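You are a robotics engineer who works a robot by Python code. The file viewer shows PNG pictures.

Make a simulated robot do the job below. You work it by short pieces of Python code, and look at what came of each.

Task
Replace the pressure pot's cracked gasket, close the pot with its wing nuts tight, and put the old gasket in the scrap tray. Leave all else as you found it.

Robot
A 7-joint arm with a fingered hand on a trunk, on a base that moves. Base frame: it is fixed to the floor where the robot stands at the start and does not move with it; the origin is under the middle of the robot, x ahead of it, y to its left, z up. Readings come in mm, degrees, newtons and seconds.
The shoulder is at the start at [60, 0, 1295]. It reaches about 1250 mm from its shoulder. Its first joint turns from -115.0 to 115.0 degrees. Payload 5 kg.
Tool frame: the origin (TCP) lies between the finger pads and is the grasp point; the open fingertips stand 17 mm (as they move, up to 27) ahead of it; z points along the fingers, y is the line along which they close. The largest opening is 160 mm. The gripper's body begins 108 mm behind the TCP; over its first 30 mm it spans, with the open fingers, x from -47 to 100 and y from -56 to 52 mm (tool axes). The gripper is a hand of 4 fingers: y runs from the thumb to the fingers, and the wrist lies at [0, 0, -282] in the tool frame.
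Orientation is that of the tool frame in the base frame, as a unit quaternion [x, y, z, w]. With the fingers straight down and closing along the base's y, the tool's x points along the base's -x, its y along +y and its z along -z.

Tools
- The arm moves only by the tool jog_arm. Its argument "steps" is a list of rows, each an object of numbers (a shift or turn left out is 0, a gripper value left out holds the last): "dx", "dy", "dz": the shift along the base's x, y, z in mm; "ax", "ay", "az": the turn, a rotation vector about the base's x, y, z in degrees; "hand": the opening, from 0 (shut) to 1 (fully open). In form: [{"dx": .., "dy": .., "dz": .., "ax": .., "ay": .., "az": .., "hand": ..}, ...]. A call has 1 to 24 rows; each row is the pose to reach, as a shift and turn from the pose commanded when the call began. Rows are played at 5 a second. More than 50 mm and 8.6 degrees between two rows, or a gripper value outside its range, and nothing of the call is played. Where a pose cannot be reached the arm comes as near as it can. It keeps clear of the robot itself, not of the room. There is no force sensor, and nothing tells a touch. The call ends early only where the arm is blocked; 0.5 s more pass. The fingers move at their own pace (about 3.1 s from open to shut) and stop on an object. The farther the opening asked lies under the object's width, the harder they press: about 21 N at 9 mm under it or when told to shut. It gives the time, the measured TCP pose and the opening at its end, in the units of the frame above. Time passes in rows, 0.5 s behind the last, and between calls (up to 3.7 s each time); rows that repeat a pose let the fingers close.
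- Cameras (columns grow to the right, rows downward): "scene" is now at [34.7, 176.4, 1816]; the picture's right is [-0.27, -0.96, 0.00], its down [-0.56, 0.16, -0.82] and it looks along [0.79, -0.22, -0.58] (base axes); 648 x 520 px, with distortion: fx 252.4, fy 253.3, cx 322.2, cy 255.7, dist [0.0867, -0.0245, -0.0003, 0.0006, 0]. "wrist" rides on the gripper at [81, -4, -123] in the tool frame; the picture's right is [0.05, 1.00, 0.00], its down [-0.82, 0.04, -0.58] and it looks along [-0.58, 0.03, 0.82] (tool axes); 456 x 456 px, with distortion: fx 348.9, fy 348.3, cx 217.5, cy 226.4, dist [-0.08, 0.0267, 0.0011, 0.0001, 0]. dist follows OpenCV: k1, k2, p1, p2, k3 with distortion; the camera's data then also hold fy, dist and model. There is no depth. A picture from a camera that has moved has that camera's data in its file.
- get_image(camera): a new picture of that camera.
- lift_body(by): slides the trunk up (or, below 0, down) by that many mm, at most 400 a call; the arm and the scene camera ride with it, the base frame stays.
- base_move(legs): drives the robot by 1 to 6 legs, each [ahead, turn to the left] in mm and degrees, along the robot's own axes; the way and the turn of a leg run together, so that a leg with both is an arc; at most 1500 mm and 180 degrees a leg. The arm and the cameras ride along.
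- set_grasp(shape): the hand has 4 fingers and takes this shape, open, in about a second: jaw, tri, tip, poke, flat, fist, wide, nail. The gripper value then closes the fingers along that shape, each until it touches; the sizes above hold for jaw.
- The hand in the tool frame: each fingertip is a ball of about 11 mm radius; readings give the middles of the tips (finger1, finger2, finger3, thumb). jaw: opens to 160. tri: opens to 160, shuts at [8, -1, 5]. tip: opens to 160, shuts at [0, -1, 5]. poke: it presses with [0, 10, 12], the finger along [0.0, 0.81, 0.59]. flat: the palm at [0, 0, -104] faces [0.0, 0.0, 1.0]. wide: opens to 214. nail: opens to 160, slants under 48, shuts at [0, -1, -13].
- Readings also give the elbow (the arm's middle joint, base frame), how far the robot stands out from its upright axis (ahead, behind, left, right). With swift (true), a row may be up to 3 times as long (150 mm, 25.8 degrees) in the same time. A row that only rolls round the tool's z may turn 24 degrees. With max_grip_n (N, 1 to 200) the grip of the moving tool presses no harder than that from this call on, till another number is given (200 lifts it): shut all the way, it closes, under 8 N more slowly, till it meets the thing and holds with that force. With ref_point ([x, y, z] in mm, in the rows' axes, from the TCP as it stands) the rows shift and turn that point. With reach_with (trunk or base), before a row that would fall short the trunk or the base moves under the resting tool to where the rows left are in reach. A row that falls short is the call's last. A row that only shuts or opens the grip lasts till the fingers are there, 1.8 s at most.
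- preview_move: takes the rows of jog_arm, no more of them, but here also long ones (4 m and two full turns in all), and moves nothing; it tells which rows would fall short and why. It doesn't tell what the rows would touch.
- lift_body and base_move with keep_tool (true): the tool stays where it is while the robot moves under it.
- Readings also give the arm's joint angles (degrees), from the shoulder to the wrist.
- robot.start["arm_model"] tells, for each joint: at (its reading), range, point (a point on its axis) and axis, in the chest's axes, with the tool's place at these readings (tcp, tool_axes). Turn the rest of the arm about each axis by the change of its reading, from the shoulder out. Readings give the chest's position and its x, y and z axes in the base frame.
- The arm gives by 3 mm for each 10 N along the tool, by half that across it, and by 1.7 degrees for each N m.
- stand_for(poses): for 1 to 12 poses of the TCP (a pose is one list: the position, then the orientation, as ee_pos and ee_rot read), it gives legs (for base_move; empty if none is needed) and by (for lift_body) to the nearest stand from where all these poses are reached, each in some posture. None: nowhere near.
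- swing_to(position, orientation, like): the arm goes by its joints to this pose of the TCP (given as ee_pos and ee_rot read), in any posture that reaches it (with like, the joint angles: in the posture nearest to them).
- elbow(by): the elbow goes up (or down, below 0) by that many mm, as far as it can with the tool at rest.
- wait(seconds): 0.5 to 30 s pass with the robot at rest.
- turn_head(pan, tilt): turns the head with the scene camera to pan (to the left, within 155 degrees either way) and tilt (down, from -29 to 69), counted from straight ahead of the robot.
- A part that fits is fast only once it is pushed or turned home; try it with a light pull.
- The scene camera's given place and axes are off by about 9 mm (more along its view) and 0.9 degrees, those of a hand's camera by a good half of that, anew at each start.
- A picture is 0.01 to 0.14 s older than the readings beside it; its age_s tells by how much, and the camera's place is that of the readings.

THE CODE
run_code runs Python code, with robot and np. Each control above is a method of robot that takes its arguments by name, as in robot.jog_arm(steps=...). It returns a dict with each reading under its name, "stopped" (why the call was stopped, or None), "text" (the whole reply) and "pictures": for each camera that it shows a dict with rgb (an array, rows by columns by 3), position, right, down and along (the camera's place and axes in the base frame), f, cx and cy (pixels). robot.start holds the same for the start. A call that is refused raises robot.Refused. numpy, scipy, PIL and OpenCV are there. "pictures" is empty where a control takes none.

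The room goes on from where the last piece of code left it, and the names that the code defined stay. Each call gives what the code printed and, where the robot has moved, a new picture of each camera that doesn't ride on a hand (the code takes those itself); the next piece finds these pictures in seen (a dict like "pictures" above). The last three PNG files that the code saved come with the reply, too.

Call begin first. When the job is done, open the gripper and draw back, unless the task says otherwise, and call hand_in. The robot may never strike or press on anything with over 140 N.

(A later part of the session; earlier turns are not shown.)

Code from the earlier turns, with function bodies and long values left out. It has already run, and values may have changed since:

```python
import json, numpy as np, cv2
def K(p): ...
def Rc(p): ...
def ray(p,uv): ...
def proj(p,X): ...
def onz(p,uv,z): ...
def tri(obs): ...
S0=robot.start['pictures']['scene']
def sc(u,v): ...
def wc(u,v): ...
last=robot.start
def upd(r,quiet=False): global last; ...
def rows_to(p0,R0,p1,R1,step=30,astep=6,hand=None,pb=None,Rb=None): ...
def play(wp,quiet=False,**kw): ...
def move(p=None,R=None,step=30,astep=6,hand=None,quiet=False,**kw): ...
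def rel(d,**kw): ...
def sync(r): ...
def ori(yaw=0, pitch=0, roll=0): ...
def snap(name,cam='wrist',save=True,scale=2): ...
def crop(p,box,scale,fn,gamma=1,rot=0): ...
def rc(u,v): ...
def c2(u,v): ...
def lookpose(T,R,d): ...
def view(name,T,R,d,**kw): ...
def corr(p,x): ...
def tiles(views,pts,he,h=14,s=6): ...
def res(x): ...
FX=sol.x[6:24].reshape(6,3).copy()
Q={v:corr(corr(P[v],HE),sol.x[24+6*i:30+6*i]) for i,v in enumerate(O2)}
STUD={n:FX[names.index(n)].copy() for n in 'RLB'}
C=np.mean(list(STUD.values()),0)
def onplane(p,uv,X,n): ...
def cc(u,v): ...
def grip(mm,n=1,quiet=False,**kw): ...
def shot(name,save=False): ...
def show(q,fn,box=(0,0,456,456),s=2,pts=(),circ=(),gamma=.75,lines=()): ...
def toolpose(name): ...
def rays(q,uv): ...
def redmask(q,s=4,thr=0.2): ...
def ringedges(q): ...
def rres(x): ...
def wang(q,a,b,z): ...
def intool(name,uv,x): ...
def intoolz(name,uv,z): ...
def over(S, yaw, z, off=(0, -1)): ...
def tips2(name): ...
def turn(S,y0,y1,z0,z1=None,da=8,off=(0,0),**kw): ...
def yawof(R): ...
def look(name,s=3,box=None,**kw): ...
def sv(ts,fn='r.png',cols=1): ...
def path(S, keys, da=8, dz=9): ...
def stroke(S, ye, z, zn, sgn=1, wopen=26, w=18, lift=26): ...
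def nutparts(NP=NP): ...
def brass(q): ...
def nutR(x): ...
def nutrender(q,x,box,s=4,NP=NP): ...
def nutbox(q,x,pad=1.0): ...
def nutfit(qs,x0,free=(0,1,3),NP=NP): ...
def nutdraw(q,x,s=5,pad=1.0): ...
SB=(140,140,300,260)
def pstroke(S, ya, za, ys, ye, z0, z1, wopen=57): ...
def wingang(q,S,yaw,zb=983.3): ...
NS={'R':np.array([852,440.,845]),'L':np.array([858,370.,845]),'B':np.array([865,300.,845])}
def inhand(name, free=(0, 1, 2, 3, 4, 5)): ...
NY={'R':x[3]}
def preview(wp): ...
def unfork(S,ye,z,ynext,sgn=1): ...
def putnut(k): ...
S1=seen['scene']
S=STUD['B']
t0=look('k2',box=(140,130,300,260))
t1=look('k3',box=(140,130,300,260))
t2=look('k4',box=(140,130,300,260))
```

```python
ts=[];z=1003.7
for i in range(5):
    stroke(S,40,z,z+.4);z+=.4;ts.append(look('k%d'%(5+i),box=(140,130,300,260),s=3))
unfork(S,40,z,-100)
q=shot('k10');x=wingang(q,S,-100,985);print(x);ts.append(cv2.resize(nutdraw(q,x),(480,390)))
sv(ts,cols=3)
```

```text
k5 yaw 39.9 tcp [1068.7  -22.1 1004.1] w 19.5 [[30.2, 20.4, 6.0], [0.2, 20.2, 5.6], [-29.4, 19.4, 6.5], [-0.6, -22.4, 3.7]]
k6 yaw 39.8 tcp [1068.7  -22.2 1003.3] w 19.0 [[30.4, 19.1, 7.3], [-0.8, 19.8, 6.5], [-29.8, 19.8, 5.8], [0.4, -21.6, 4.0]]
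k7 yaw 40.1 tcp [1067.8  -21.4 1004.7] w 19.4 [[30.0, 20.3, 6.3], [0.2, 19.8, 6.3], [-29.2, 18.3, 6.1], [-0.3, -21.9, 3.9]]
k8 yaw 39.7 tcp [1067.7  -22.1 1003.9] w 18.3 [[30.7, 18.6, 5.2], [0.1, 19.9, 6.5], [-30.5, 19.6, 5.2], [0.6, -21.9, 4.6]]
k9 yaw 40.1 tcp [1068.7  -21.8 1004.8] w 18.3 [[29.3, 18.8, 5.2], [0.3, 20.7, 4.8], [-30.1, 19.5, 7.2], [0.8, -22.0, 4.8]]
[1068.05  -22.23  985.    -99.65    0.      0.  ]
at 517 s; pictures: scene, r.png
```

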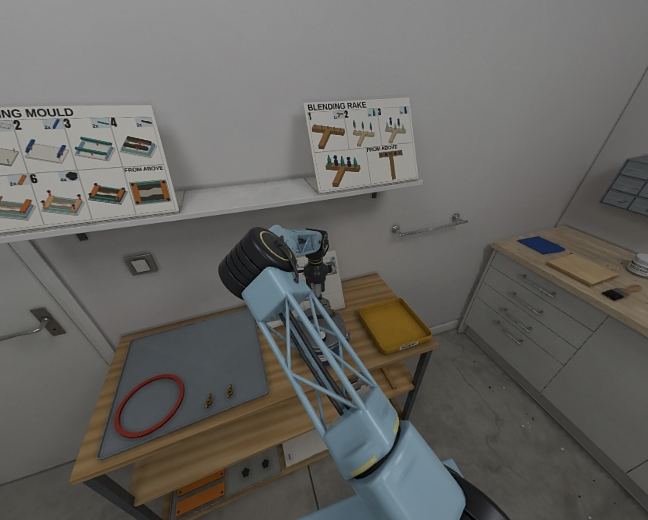

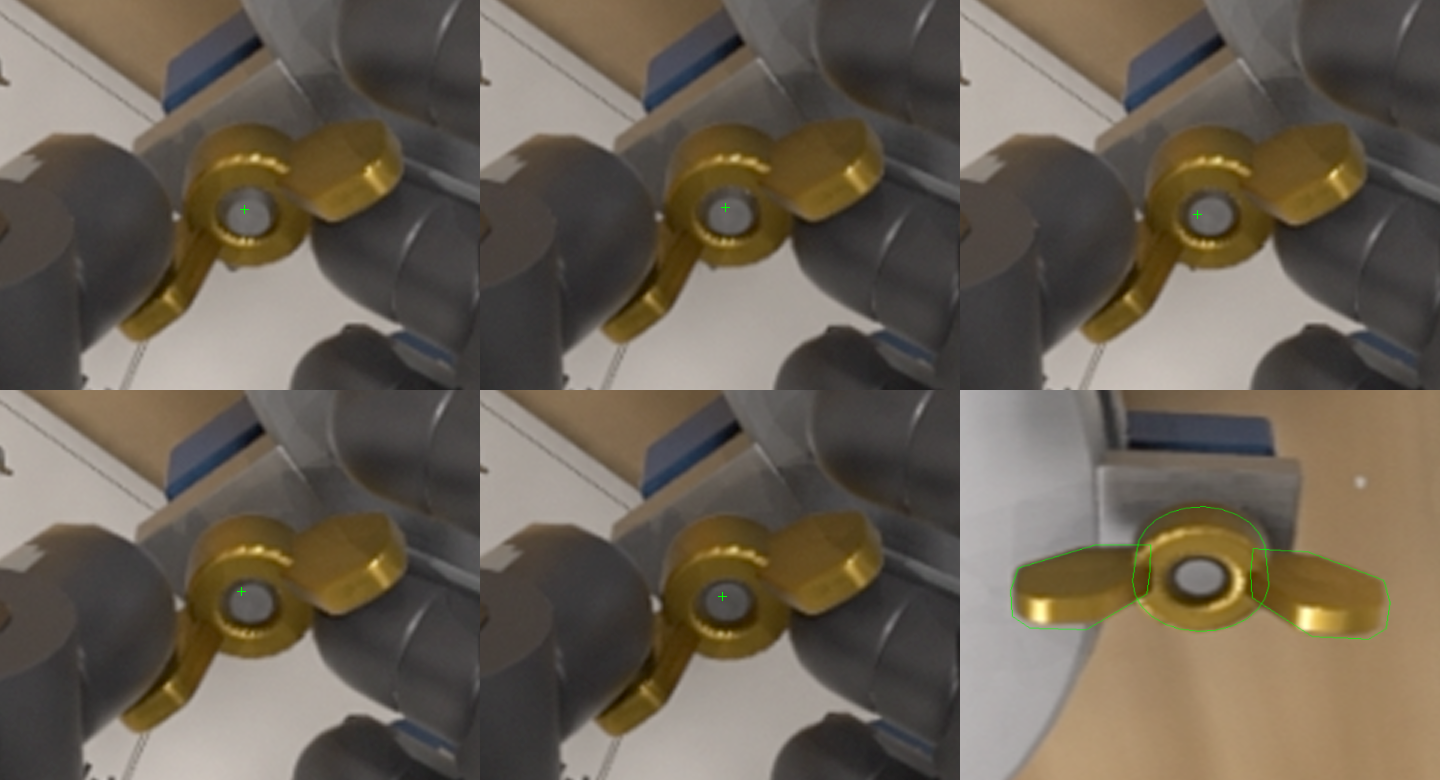

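```python
ys=x[3]
play(path(S,[(-100,1036,None),(ys,1006,None),(ys,1006,None)]),quiet=True)
grip(50,1);grip(38,3);t1=look('k11',box=SB,s=4)
turn(S,ys,52,1006,1007,da=6,quiet=True);t2=look('k12',box=SB,s=4)
play(path(S,[(52,1007,None),(52,1011,None)],dz=1),quiet=True);t3=look('k13',box=SB,s=4)
sv([t1,t2,t3],cols=2)
```

```text
ask 50 w 49.9 [[30.3, 36.0, 5.8], [-0.5, 35.9, 5.4], [-30.2, 34.5, 6.9], [-0.4, -38.3, 4.0]] [1067.3, -22.0, 1004.6] None
ask 38 w 40.9 [[29.7, 26.6, 4.6], [-0.2, 33.5, 5.8], [-29.9, 25.3, 5.2], [0.1, -32.5, 4.2]] [1065.9, -22.7, 1004.8] None
k11 yaw -99.5 tcp [1066.3  -22.7 1005. ] w 40.6 [[30.2, 27.9, 5.2], [-0.2, 33.5, 5.8], [-28.9, 26.8, 6.4], [-0.1, -33.5, 3.5]]
k12 yaw 51.7 tcp [1067.8  -21.7 1006.6] w 40.9 [[30.2, 27.9, 5.2], [-0.2, 33.5, 5.8], [-29.7, 25.7, 6.4], [0.1, -32.6, 4.5]]
k13 yaw 51.7 tcp [1067.6  -21.8 1009.8] w 40.9 [[30.2, 27.9, 5.2], [-0.2, 33.5, 5.8], [-29.7, 25.7, 6.4], [0.1, -32.6, 4.5]]
at 530 s; pictures: scene, r.png
```

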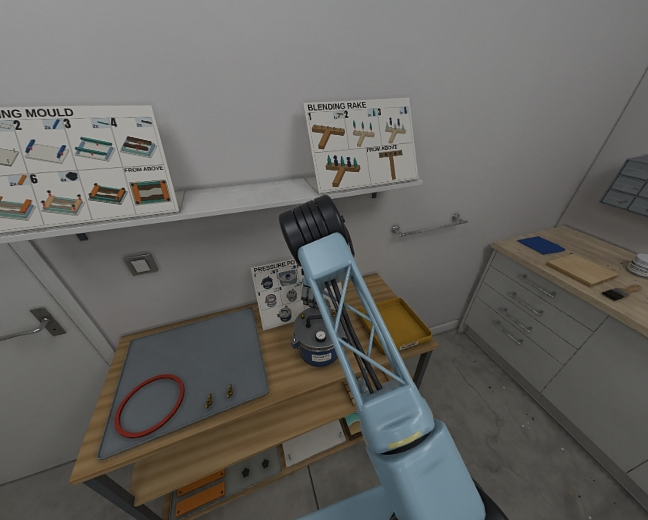

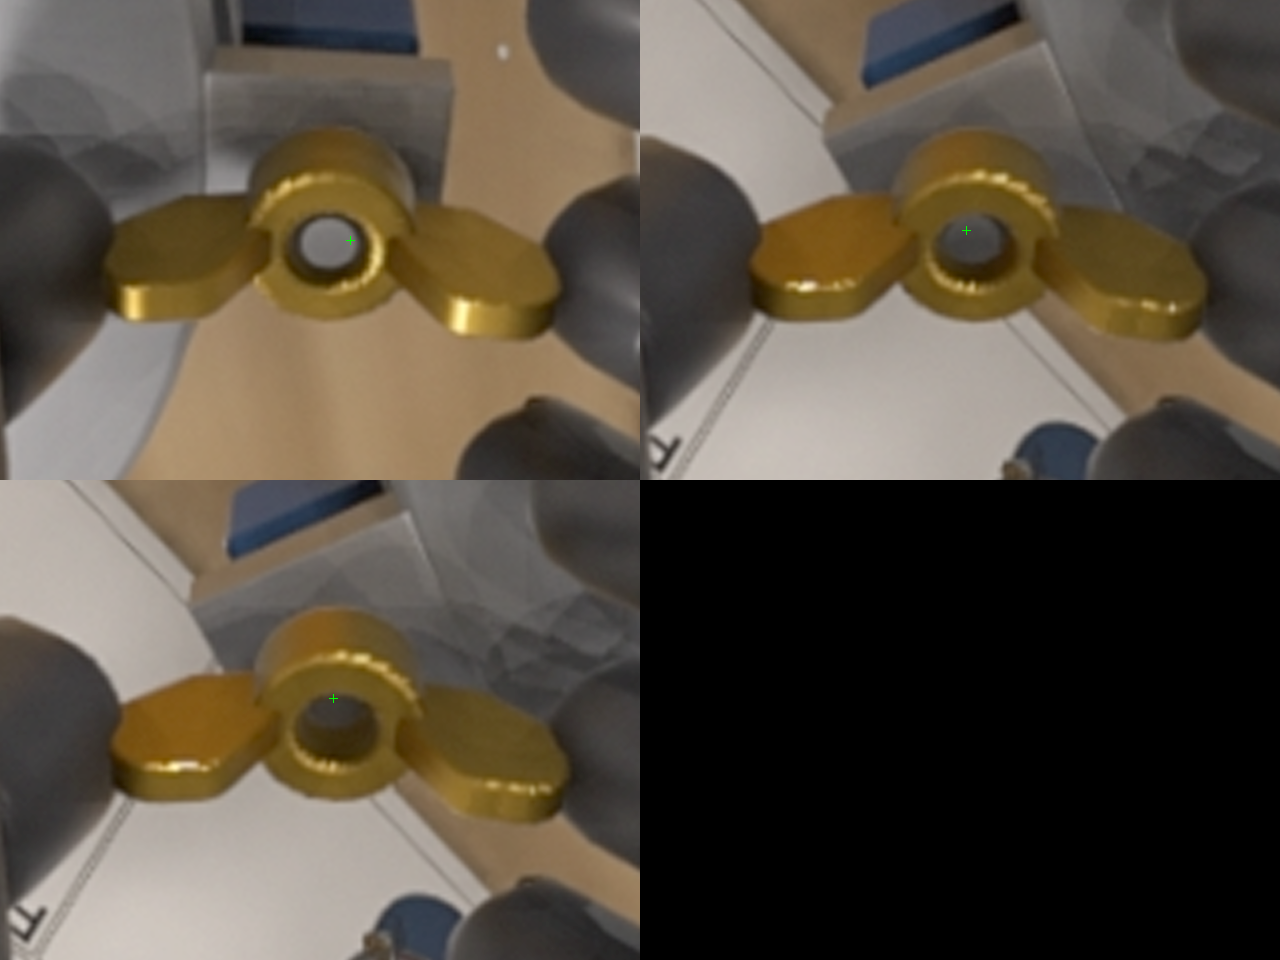

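```python
play(path(S,[(52,1011,None),(52,1022,None)],dz=1.2)+path(S,[(52,1022,None),(52,1055,None)],dz=8),quiet=True);t0=look('k14',box=SB,s=4)
move([1050,170,1055],ori(20),step=20,quiet=True)
sv([t0]+putnut('B'),cols=2)
```

```text
k14 yaw 51.7 tcp [1069.5  -21.  1055. ] w 40.6 [[30.2, 27.9, 5.2], [-0.2, 33.5, 5.8], [-30.2, 27.5, 6.3], [0.1, -32.6, 4.5]]
p3 yaw -100.0 tcp [865.5 299.5 864.3] w 40.6 [[30.2, 27.9, 5.2], [-0.2, 33.5, 5.8], [-30.2, 27.5, 6.3], [0.1, -32.6, 4.5]]
p4 yaw -100.0 tcp [865.5 299.5 864.5] w 59.4 [[30.0, 40.1, 6.2], [-0.3, 40.2, 7.0], [-29.6, 41.2, 5.6], [0.3, -42.0, 3.5]]
[ 868.24  300.64  845.   -101.11    0.      0.  ]
at 552 s; pictures: scene, r.png
```

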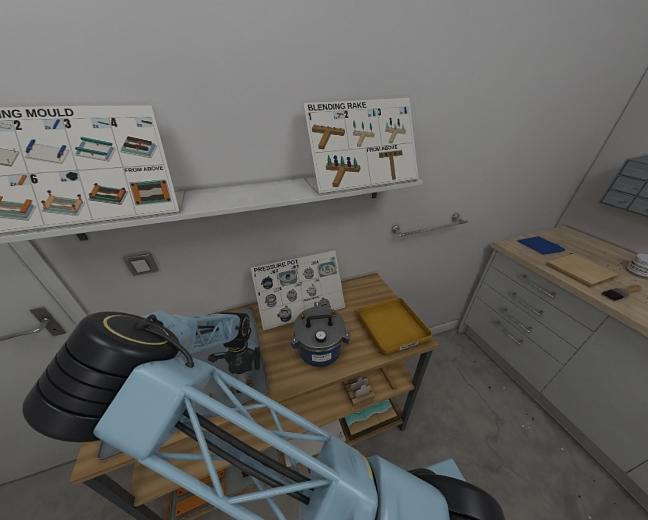

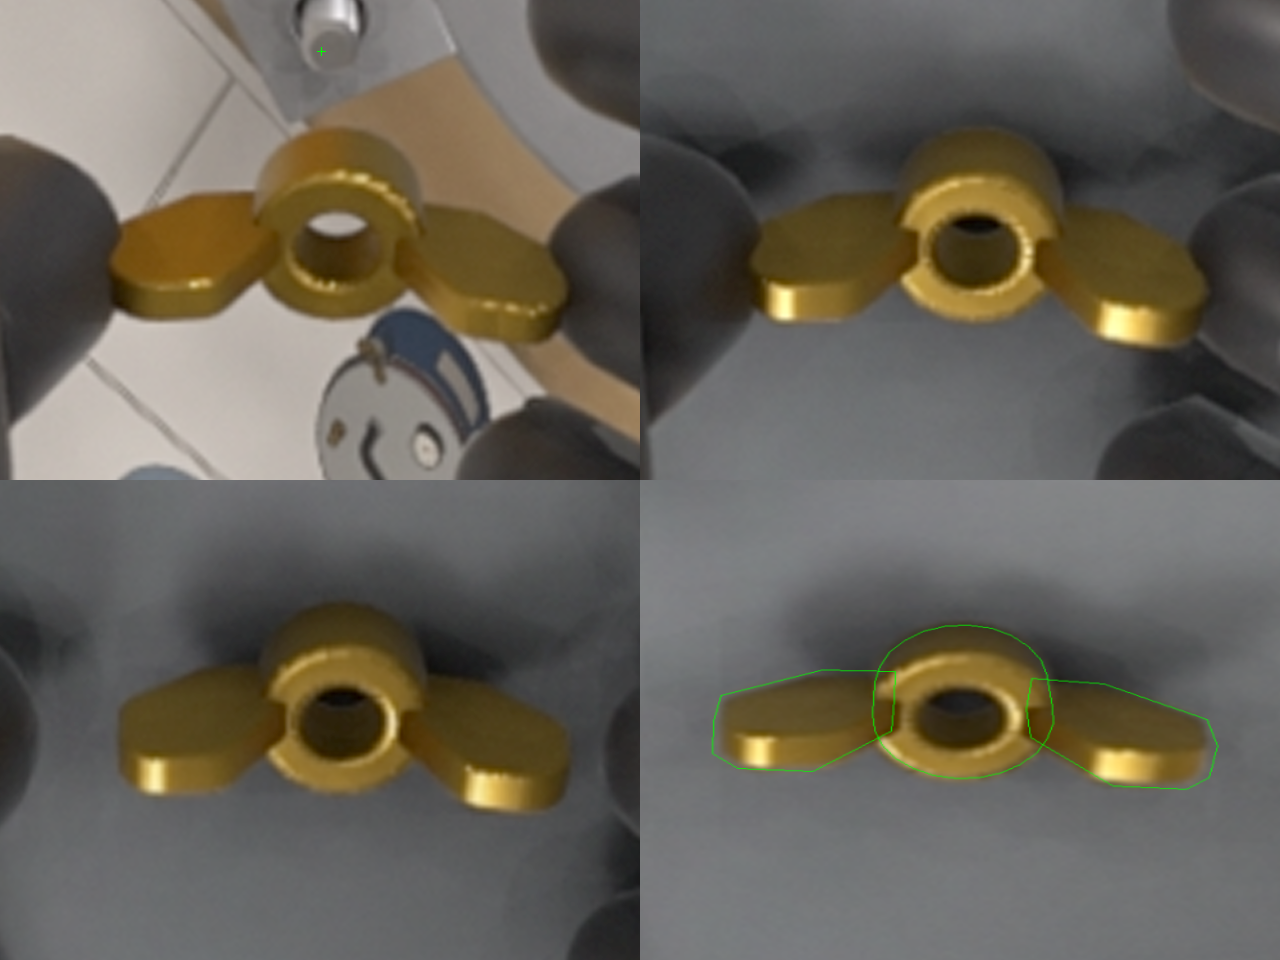

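```python
move([868,300,1090],ori(-100.4),step=25,quiet=True)
move(*over(C,-100.4,1090,(0,0)),step=25,hand=60/160,quiet=True)
q=shot('h0');t0=show(q,None,s=1.6,pts=list(FX))
move(*over(C,-100.4,1033,(0,0)),step=10,hand=44/160)
q=shot('h1');t1=show(q,None,s=1.6,pts=list(FX)+[[C[0],C[1],1030]]);sv([t0,t1],cols=2)
```

```text
t 558.9 pos [950.3, -0.1, 1032.5] rot [0.768, 0.64, 0.0, -0.001] w 45.3 stop None q [-37.8, 53.3, -53.4, 103.9, 54.1, 52.8, -30.9]
at 559 s; pictures: scene, r.png
```

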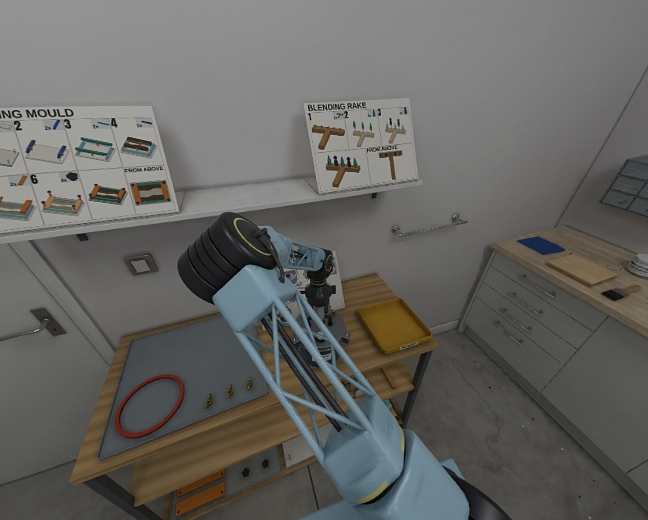

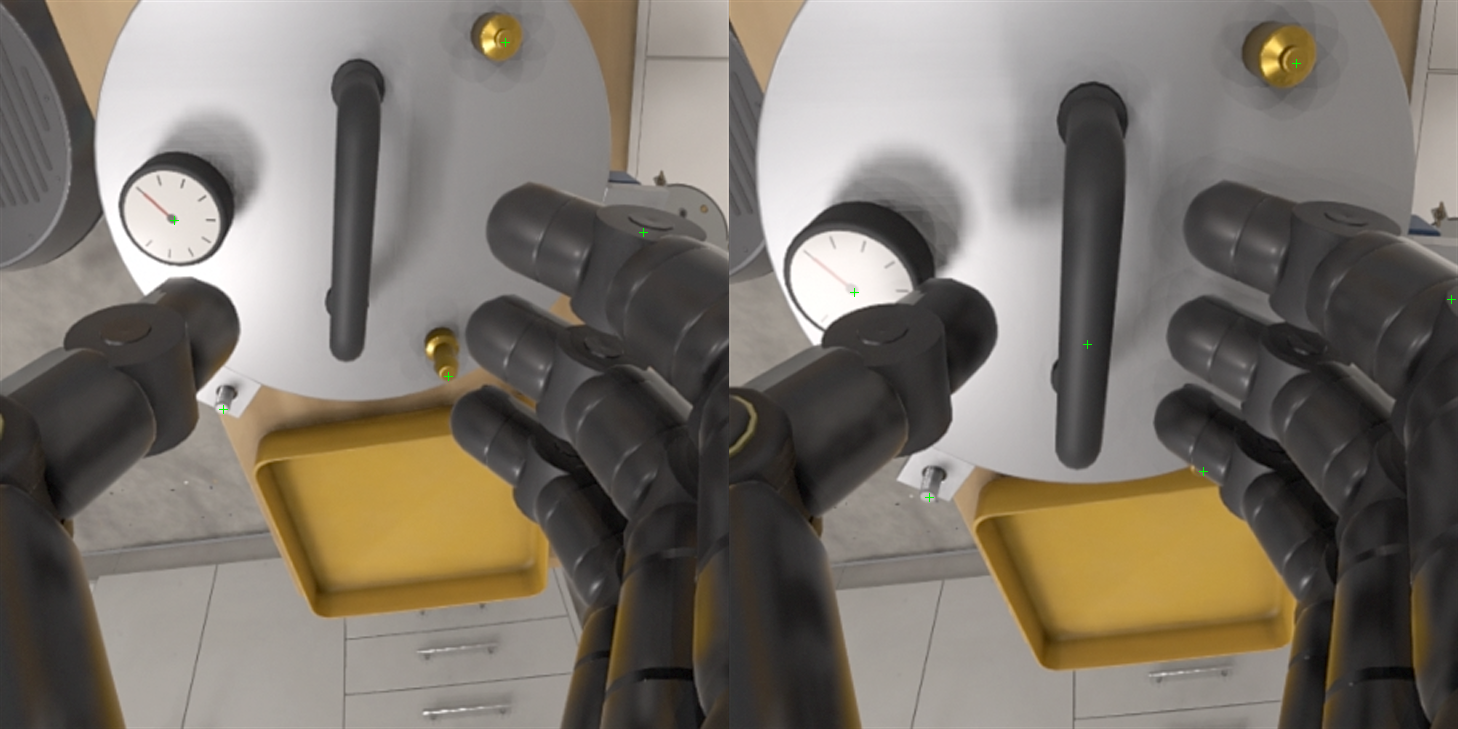

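```python
grip(20,1);grip(0,5)
q=shot('h2');t0=show(q,None,s=1.6,pts=list(FX))
rel([0,0,10],step=1.5)
q=shot('h3');t1=show(q,None,s=1.6,pts=list(FX));print(q['tips'],last['gripper_width']);sv([t0,t1],cols=2)
```

```text
ask 20 w 22.7 [[29.6, 20.7, 4.8], [0.3, 19.7, 6.4], [-29.9, 21.7, 5.5], [-0.6, -20.1, 2.7]] [949.8, -0.7, 1032.1] None
ask 0 w 10.6 [[30.4, 15.0, 5.6], [-0.1, 14.3, 6.1], [-30.3, 15.9, 5.8], [-0.1, -16.1, 2.4]] [951.0, 0.9, 1031.3] None
t 565.8 pos [950.3, 0.3, 1042.7] rot [0.768, 0.64, 0.0, -0.001] w 10.0 stop None q [-38.1, 52.3, -53.9, 103.8, 53.1, 53.3, -30.3]
[[ 30.4  15.    5.6]
 [ -0.1  14.3   6.1]
 [-30.3  15.9   5.8]
 [ -0.1 -16.1   2.4]] 10.0
at 566 s; pictures: scene, r.png
```

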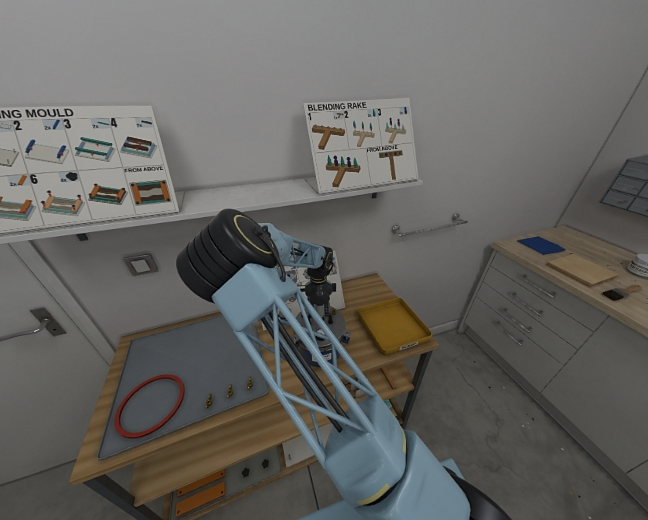

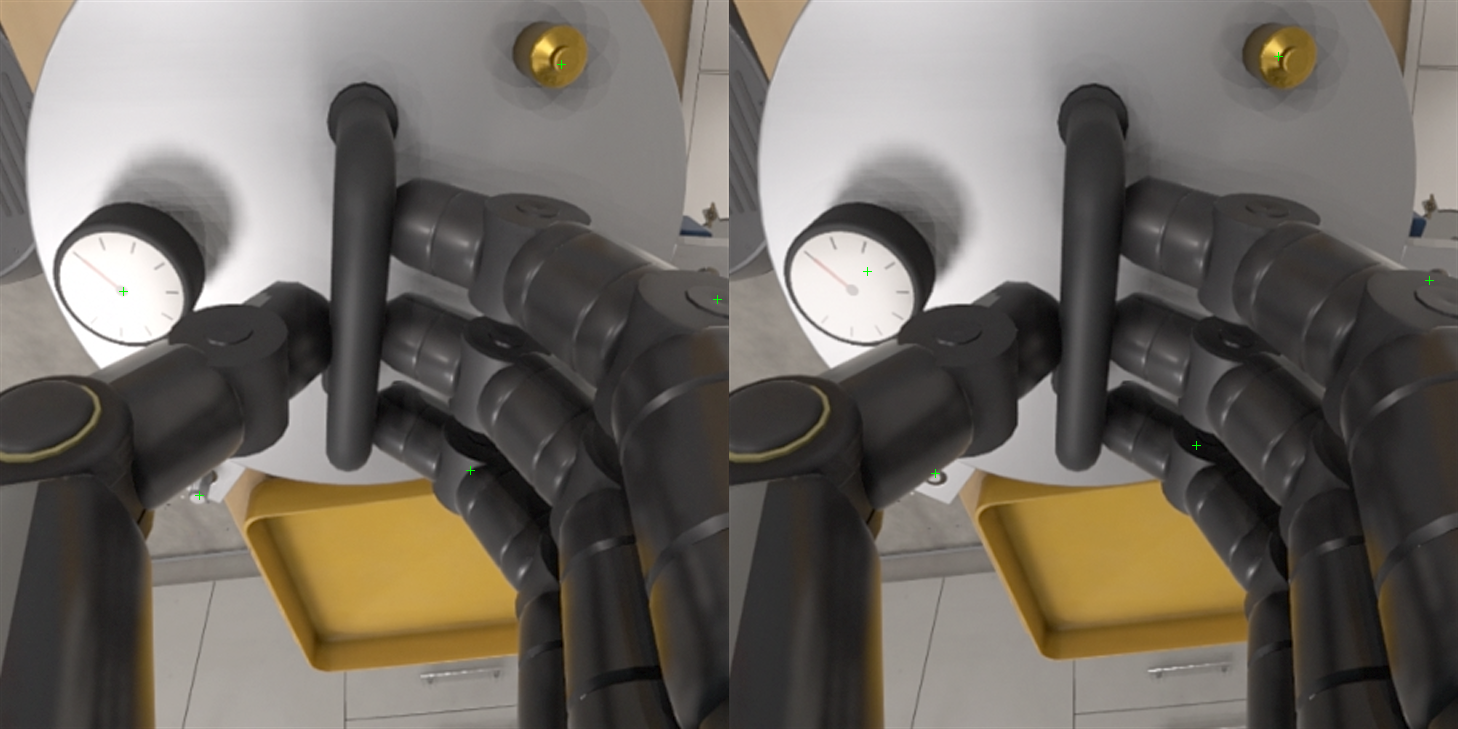

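```python
rel([0,0,15],step=2,quiet=True)
q=shot('h4');t0=show(q,None,s=1.6,pts=list(STUD.values()))
rel([0,0,45],step=8)
q=shot('h5');t1=show(q,None,s=1.6,pts=list(STUD.values()));print(q['tips'],last['gripper_width']);sv([t0,t1],cols=2)
p=snap('s1','scene',save=False);crop(p,(260,280,390,380),8,'s.png',gamma=.7)
```

```text
t 570.4 pos [951.1, 0.7, 1102.7] rot [0.768, 0.641, 0.001, -0.001] w 10.0 stop None q [-40.3, 48.7, -57.8, 102.8, 49.0, 57.6, -27.6]
[[ 30.1  14.5   6.1]
 [ -0.1  14.3   6.1]
 [-30.3  15.9   5.8]
 [ -0.1 -16.1   2.4]] 10.0
at 571 s; pictures: scene, r.png, s.png
```

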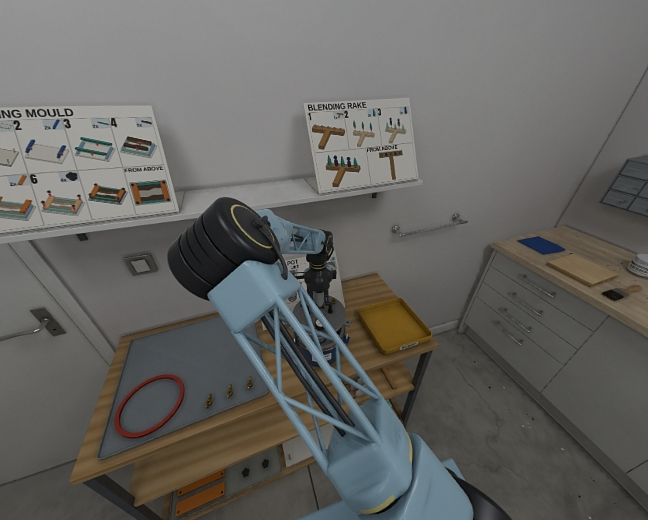

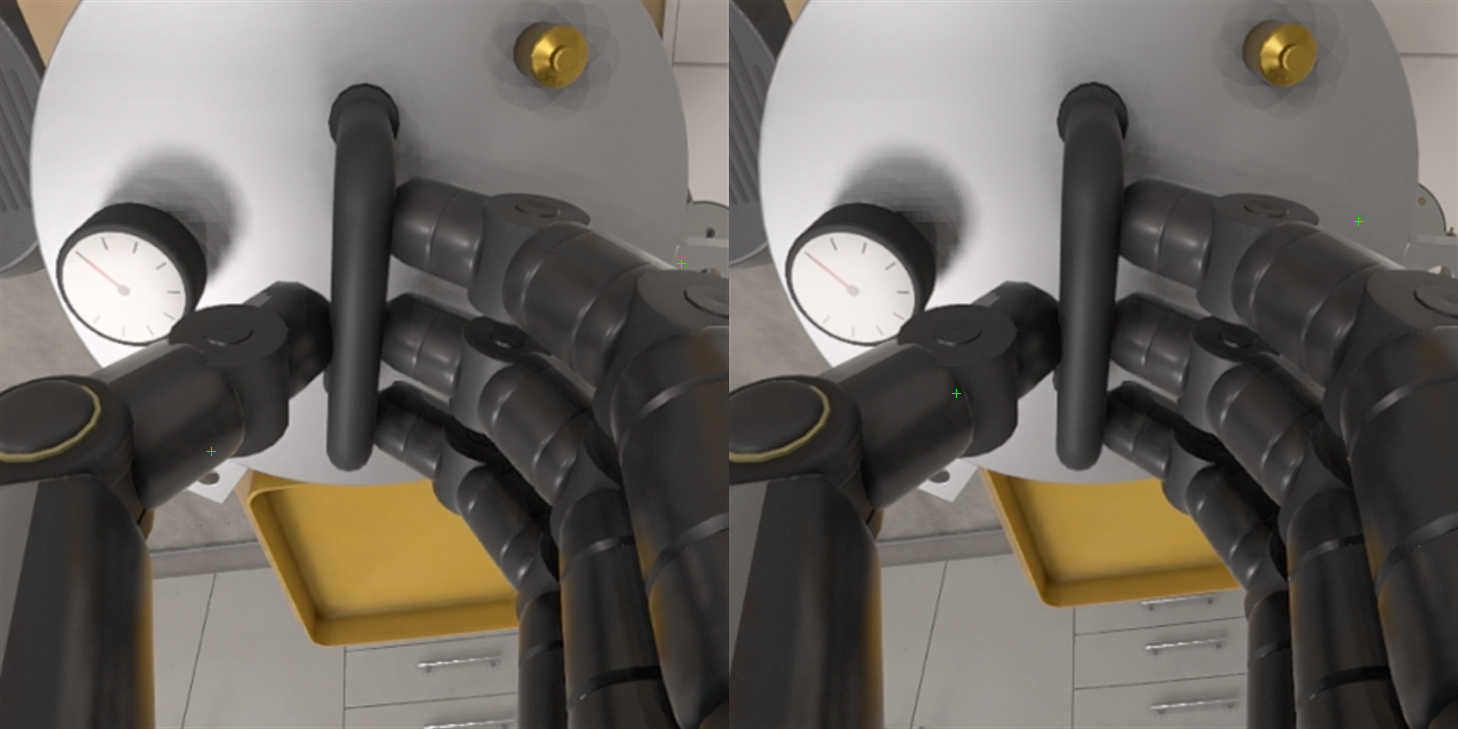

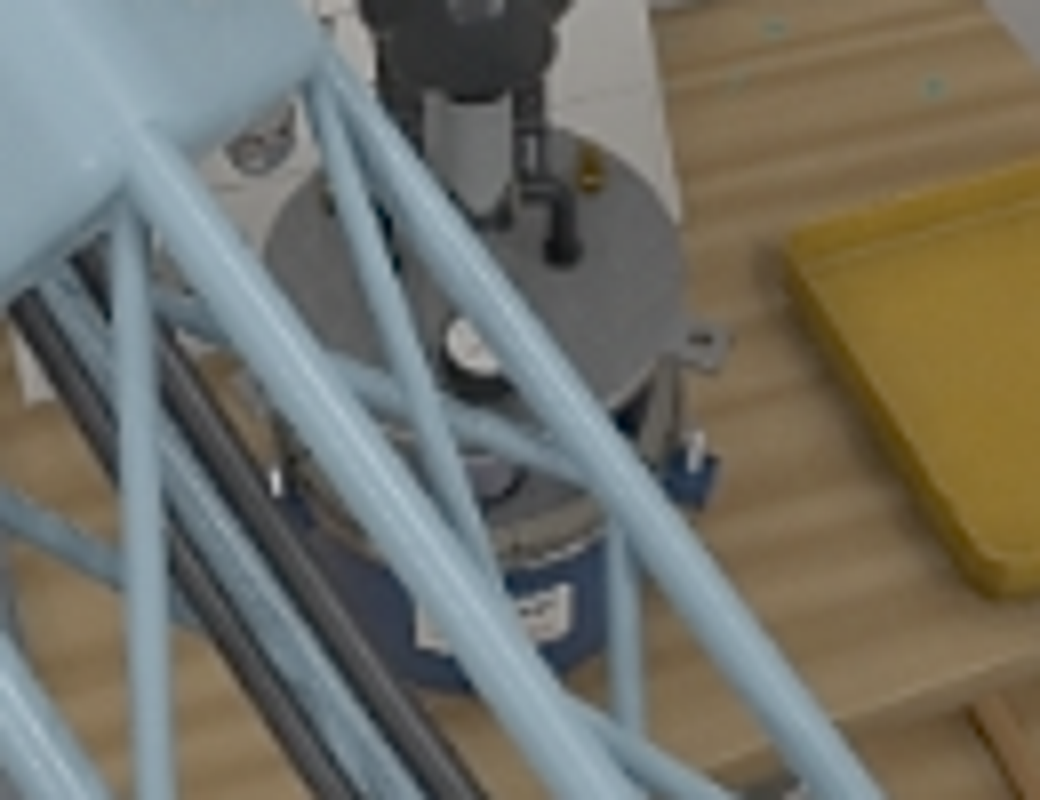

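```python
LP=np.array([1080,425,0.])
move([951,400,1100],step=15,quiet=True)
move([1000,415,1000],step=15,quiet=True)
move(*over(LP,-100.4,980,(0,0)),step=12,quiet=True)
move(*over(LP,-100.4,935,(0,0)),step=8)
q=shot('h6');t0=show(q,None,s=1.6);print(q['tips'],last['gripper_width'],last['elbow']);sv([t0])
p=snap('s1','scene',save=False);crop(p,(150,290,370,420),6,'s.png',gamma=.7)
```

```text
t 583.0 pos [1079.4, 426.4, 932.3] rot [0.769, 0.64, -0.001, -0.001] w 10.0 stop None q [-47.5, 78.4, -49.8, 52.3, 54.0, 67.8, 16.9]
[[ 30.1  14.5   6.1]
 [ -0.1  14.3   6.1]
 [-30.3  15.9   5.8]
 [ -0.1 -16.1   2.4]] 10.0 [651.4, 340.1, 1367.8]
at 583 s; pictures: scene, r.png, s.png
```

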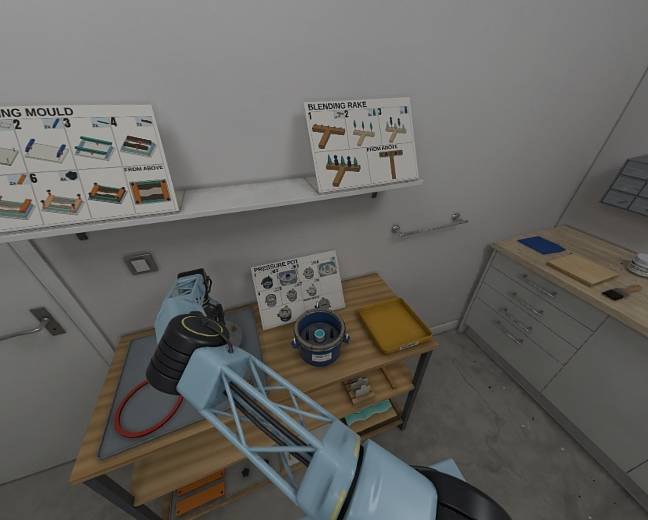

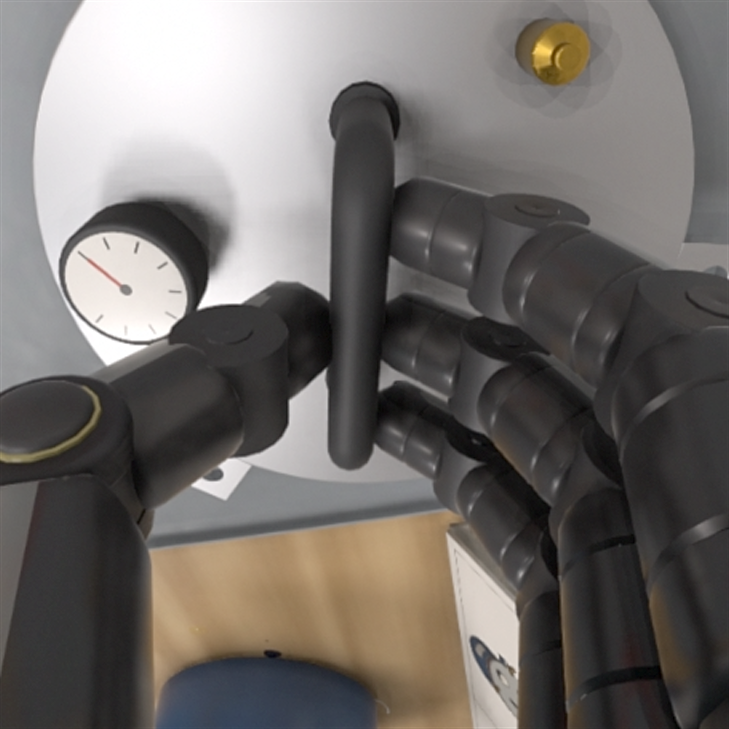

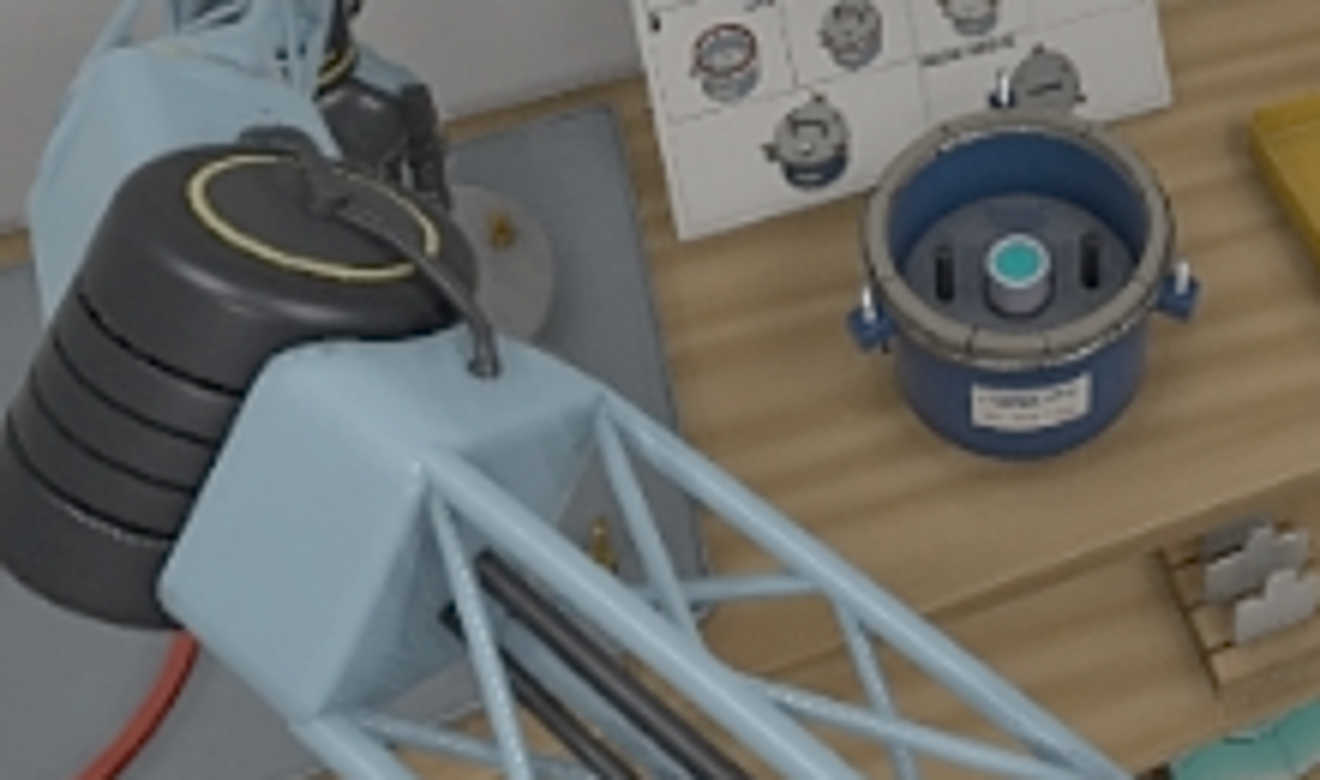

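```python
def valve(q):
    m=brass(q)[0:90,290:400];yy,xx=np.mgrid[0:90,290:400];return np.array([(m*xx).sum(),(m*yy).sum()])/m.sum()
print('h2',valve(Q['h2']),'h6',valve(Q['h6']))
ts=[]
for z in(922,916,912,909,906,904):
    move(*over(LP,-100.4,z,(0,0)),step=3,quiet=True);q=shot('h7');print(z,q['tcp'],toolpose('h7')[0],valve(q));ts.append(show(q,None,s=1))
sv(ts,cols=3)
```

```text
h2 [347.88  34.87] h6 [349.29  33.3 ]
922 [1081.7  426.4  920.7] [1081.14  426.1   920.75] [349.3   33.27]
916 [1080.3  425.5  915.3] [1081.31  425.99  916.51] [349.33  33.28]
912 [1079.3  426.1  911.7] [1081.03  425.62  911.42] [349.56  33.31]
909 [1080.1  424.9  908.3] [1082.29  425.57  908.26] [349.41  33.27]
906 [1078.4  426.2  905.3] [1079.85  426.18  905.07] [350.38  33.85]
904 [1080.1  424.7  903.5] [1080.27  425.99  902.77] [349.91  33.73]
at 591 s; pictures: scene, r.png
```

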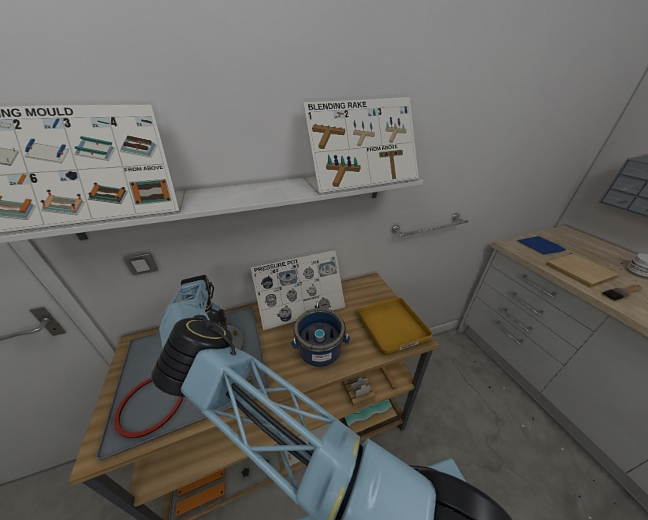

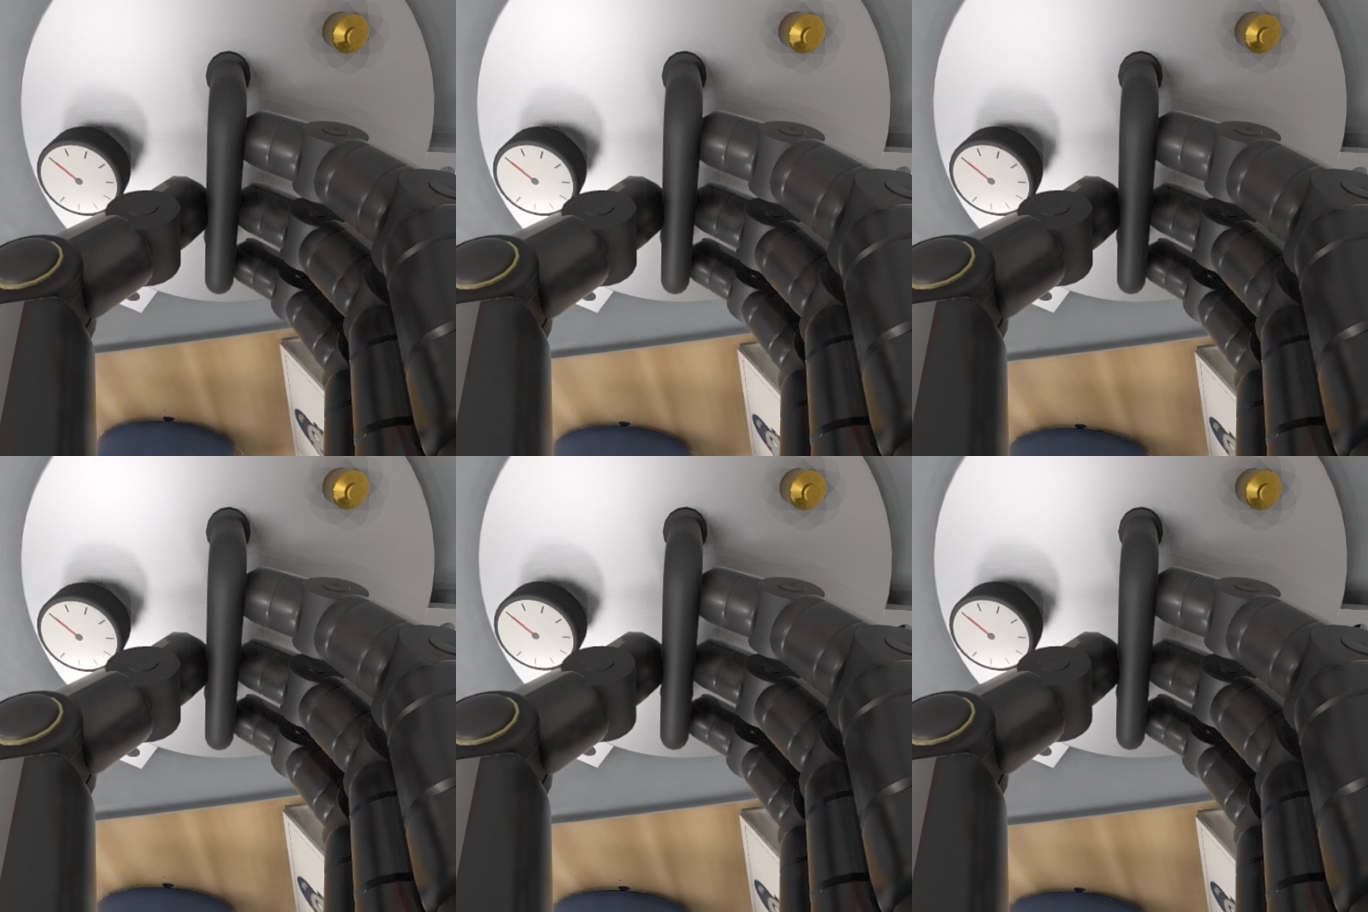

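```python
move(*over(LP,-100.4,902,(0,0)),step=1,quiet=True);q=shot('h8');print(q['tcp'],valve(q))
for w in(10,14,18,24,44): grip(w,1,quiet=True)
q=shot('h9');print(valve(q));t0=show(q,None,s=1.6)
move(*over(LP,-100.4,980,(0,0)),step=10,quiet=True)
q=shot('h10');t1=show(q,None,s=1.6);sv([t0,t1],cols=2)
move([950,380,1080],ori(-60),step=25,hand=1,quiet=True)
move([880,100,1130],ori(0,-10),step=25,quiet=True)
move(lookpose([945,0,975],ori(0,-15),270),ori(0,-15));q=shot('g1',True)
```

```text
[1080.8  426.   901.6] [348.07  33.52]
[345.48  32.91]
t 606.4 pos [896.3, -2.6, 1087.5] rot [-0.002, 0.991, 0.001, -0.131] w 159.9 stop None q [-28.3, 43.5, -39.7, 100.2, 27.7, 63.0, -113.7]
at 607 s; pictures: scene, r.png, g1.png
```

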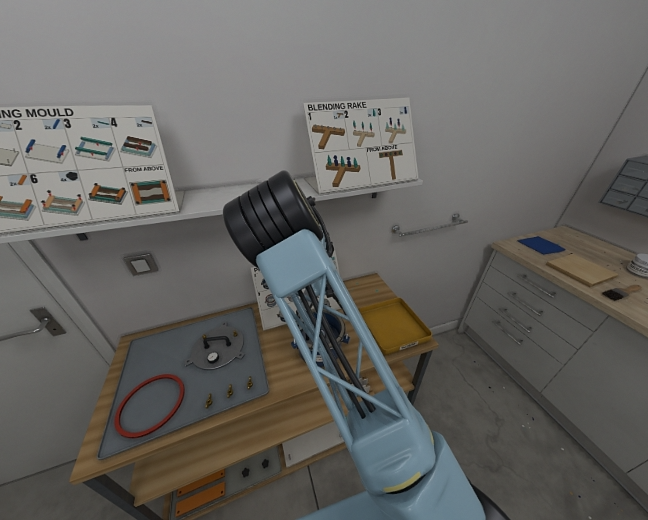

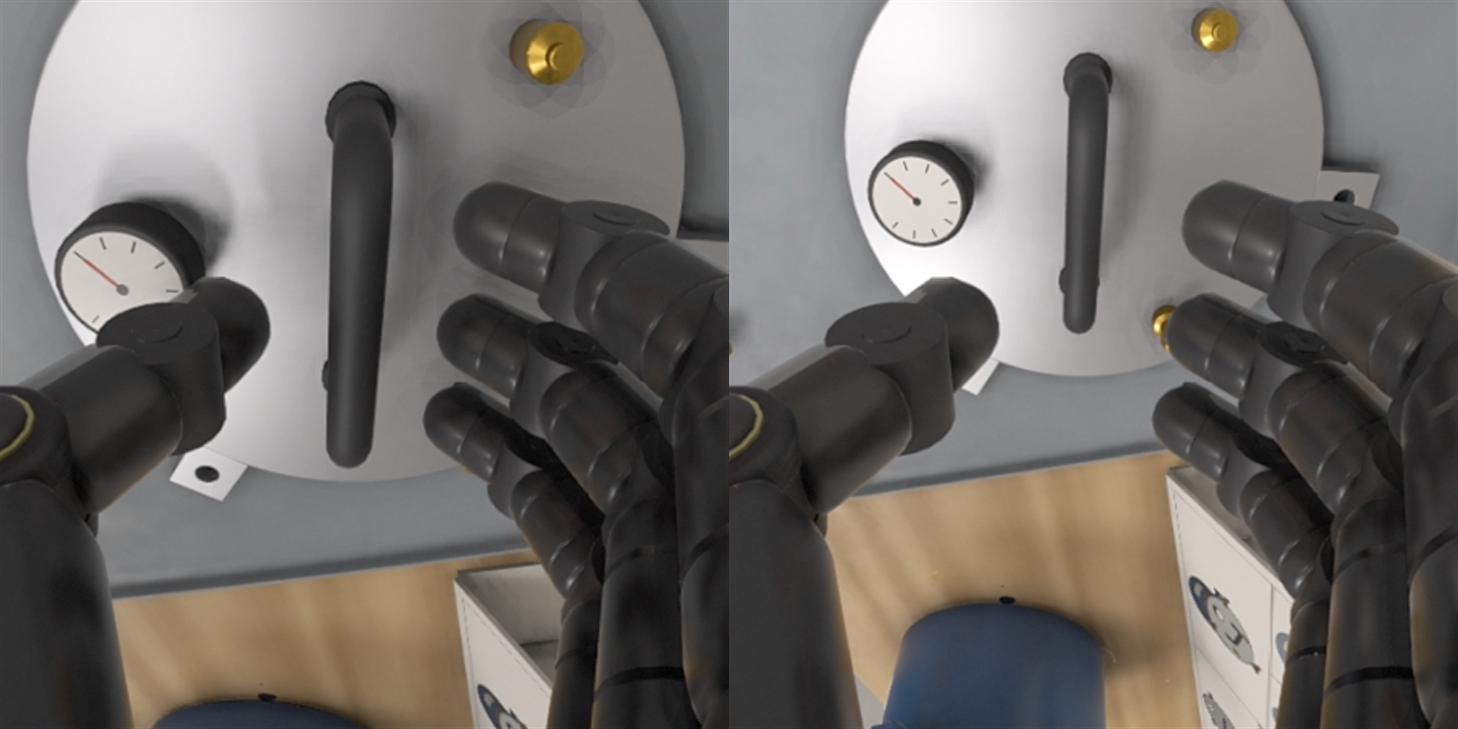

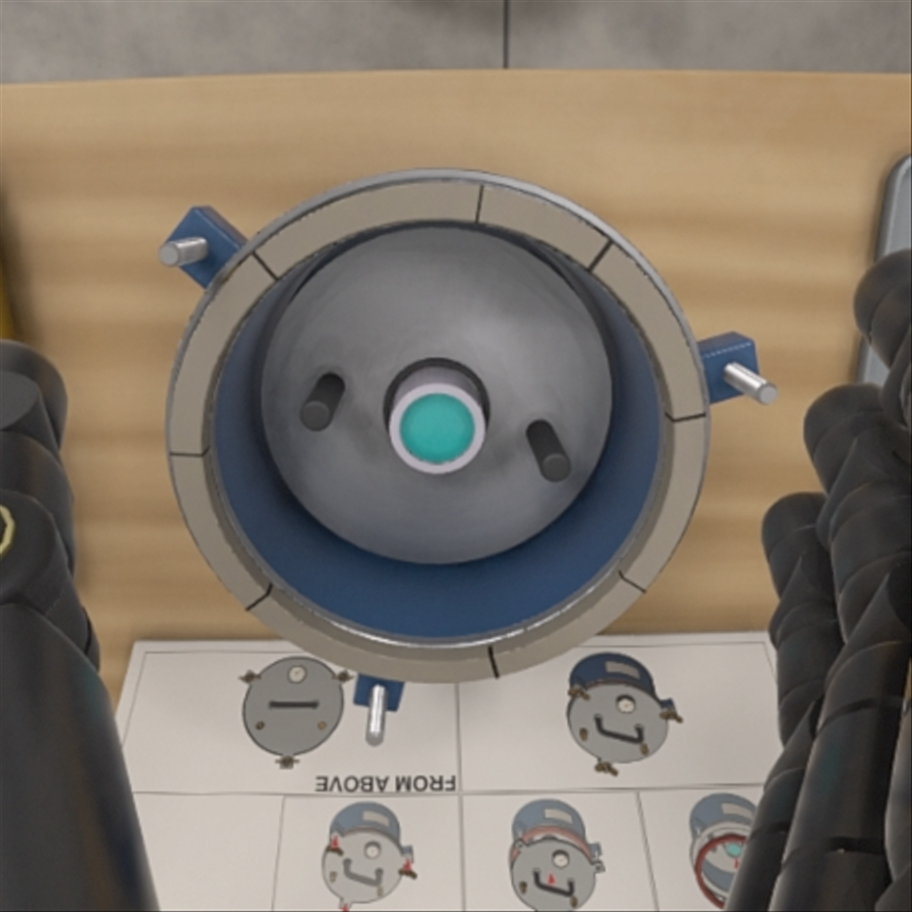

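```python
move(lookpose([951,0,975],ori(-90,-10),270),ori(-90,-10),quiet=True);q=shot('g2',True)
move([830,20,1080],ori(-10,10),quiet=True)
move(lookpose([880,10,975],ori(-10,25),220),ori(-10,25));q=shot('g3');t=show(q,None,s=3,box=(40,130,420,380))[::-1,::-1];sv([t])
```

```text
t 616.5 pos [814.6, 17.2, 1005.0] rot [0.085, 0.973, -0.021, 0.215] w 159.9 stop None q [9.3, 31.0, 16.8, 140.0, 44.9, -20.4, -123.2]
at 617 s; pictures: scene, g2.png, r.png
```

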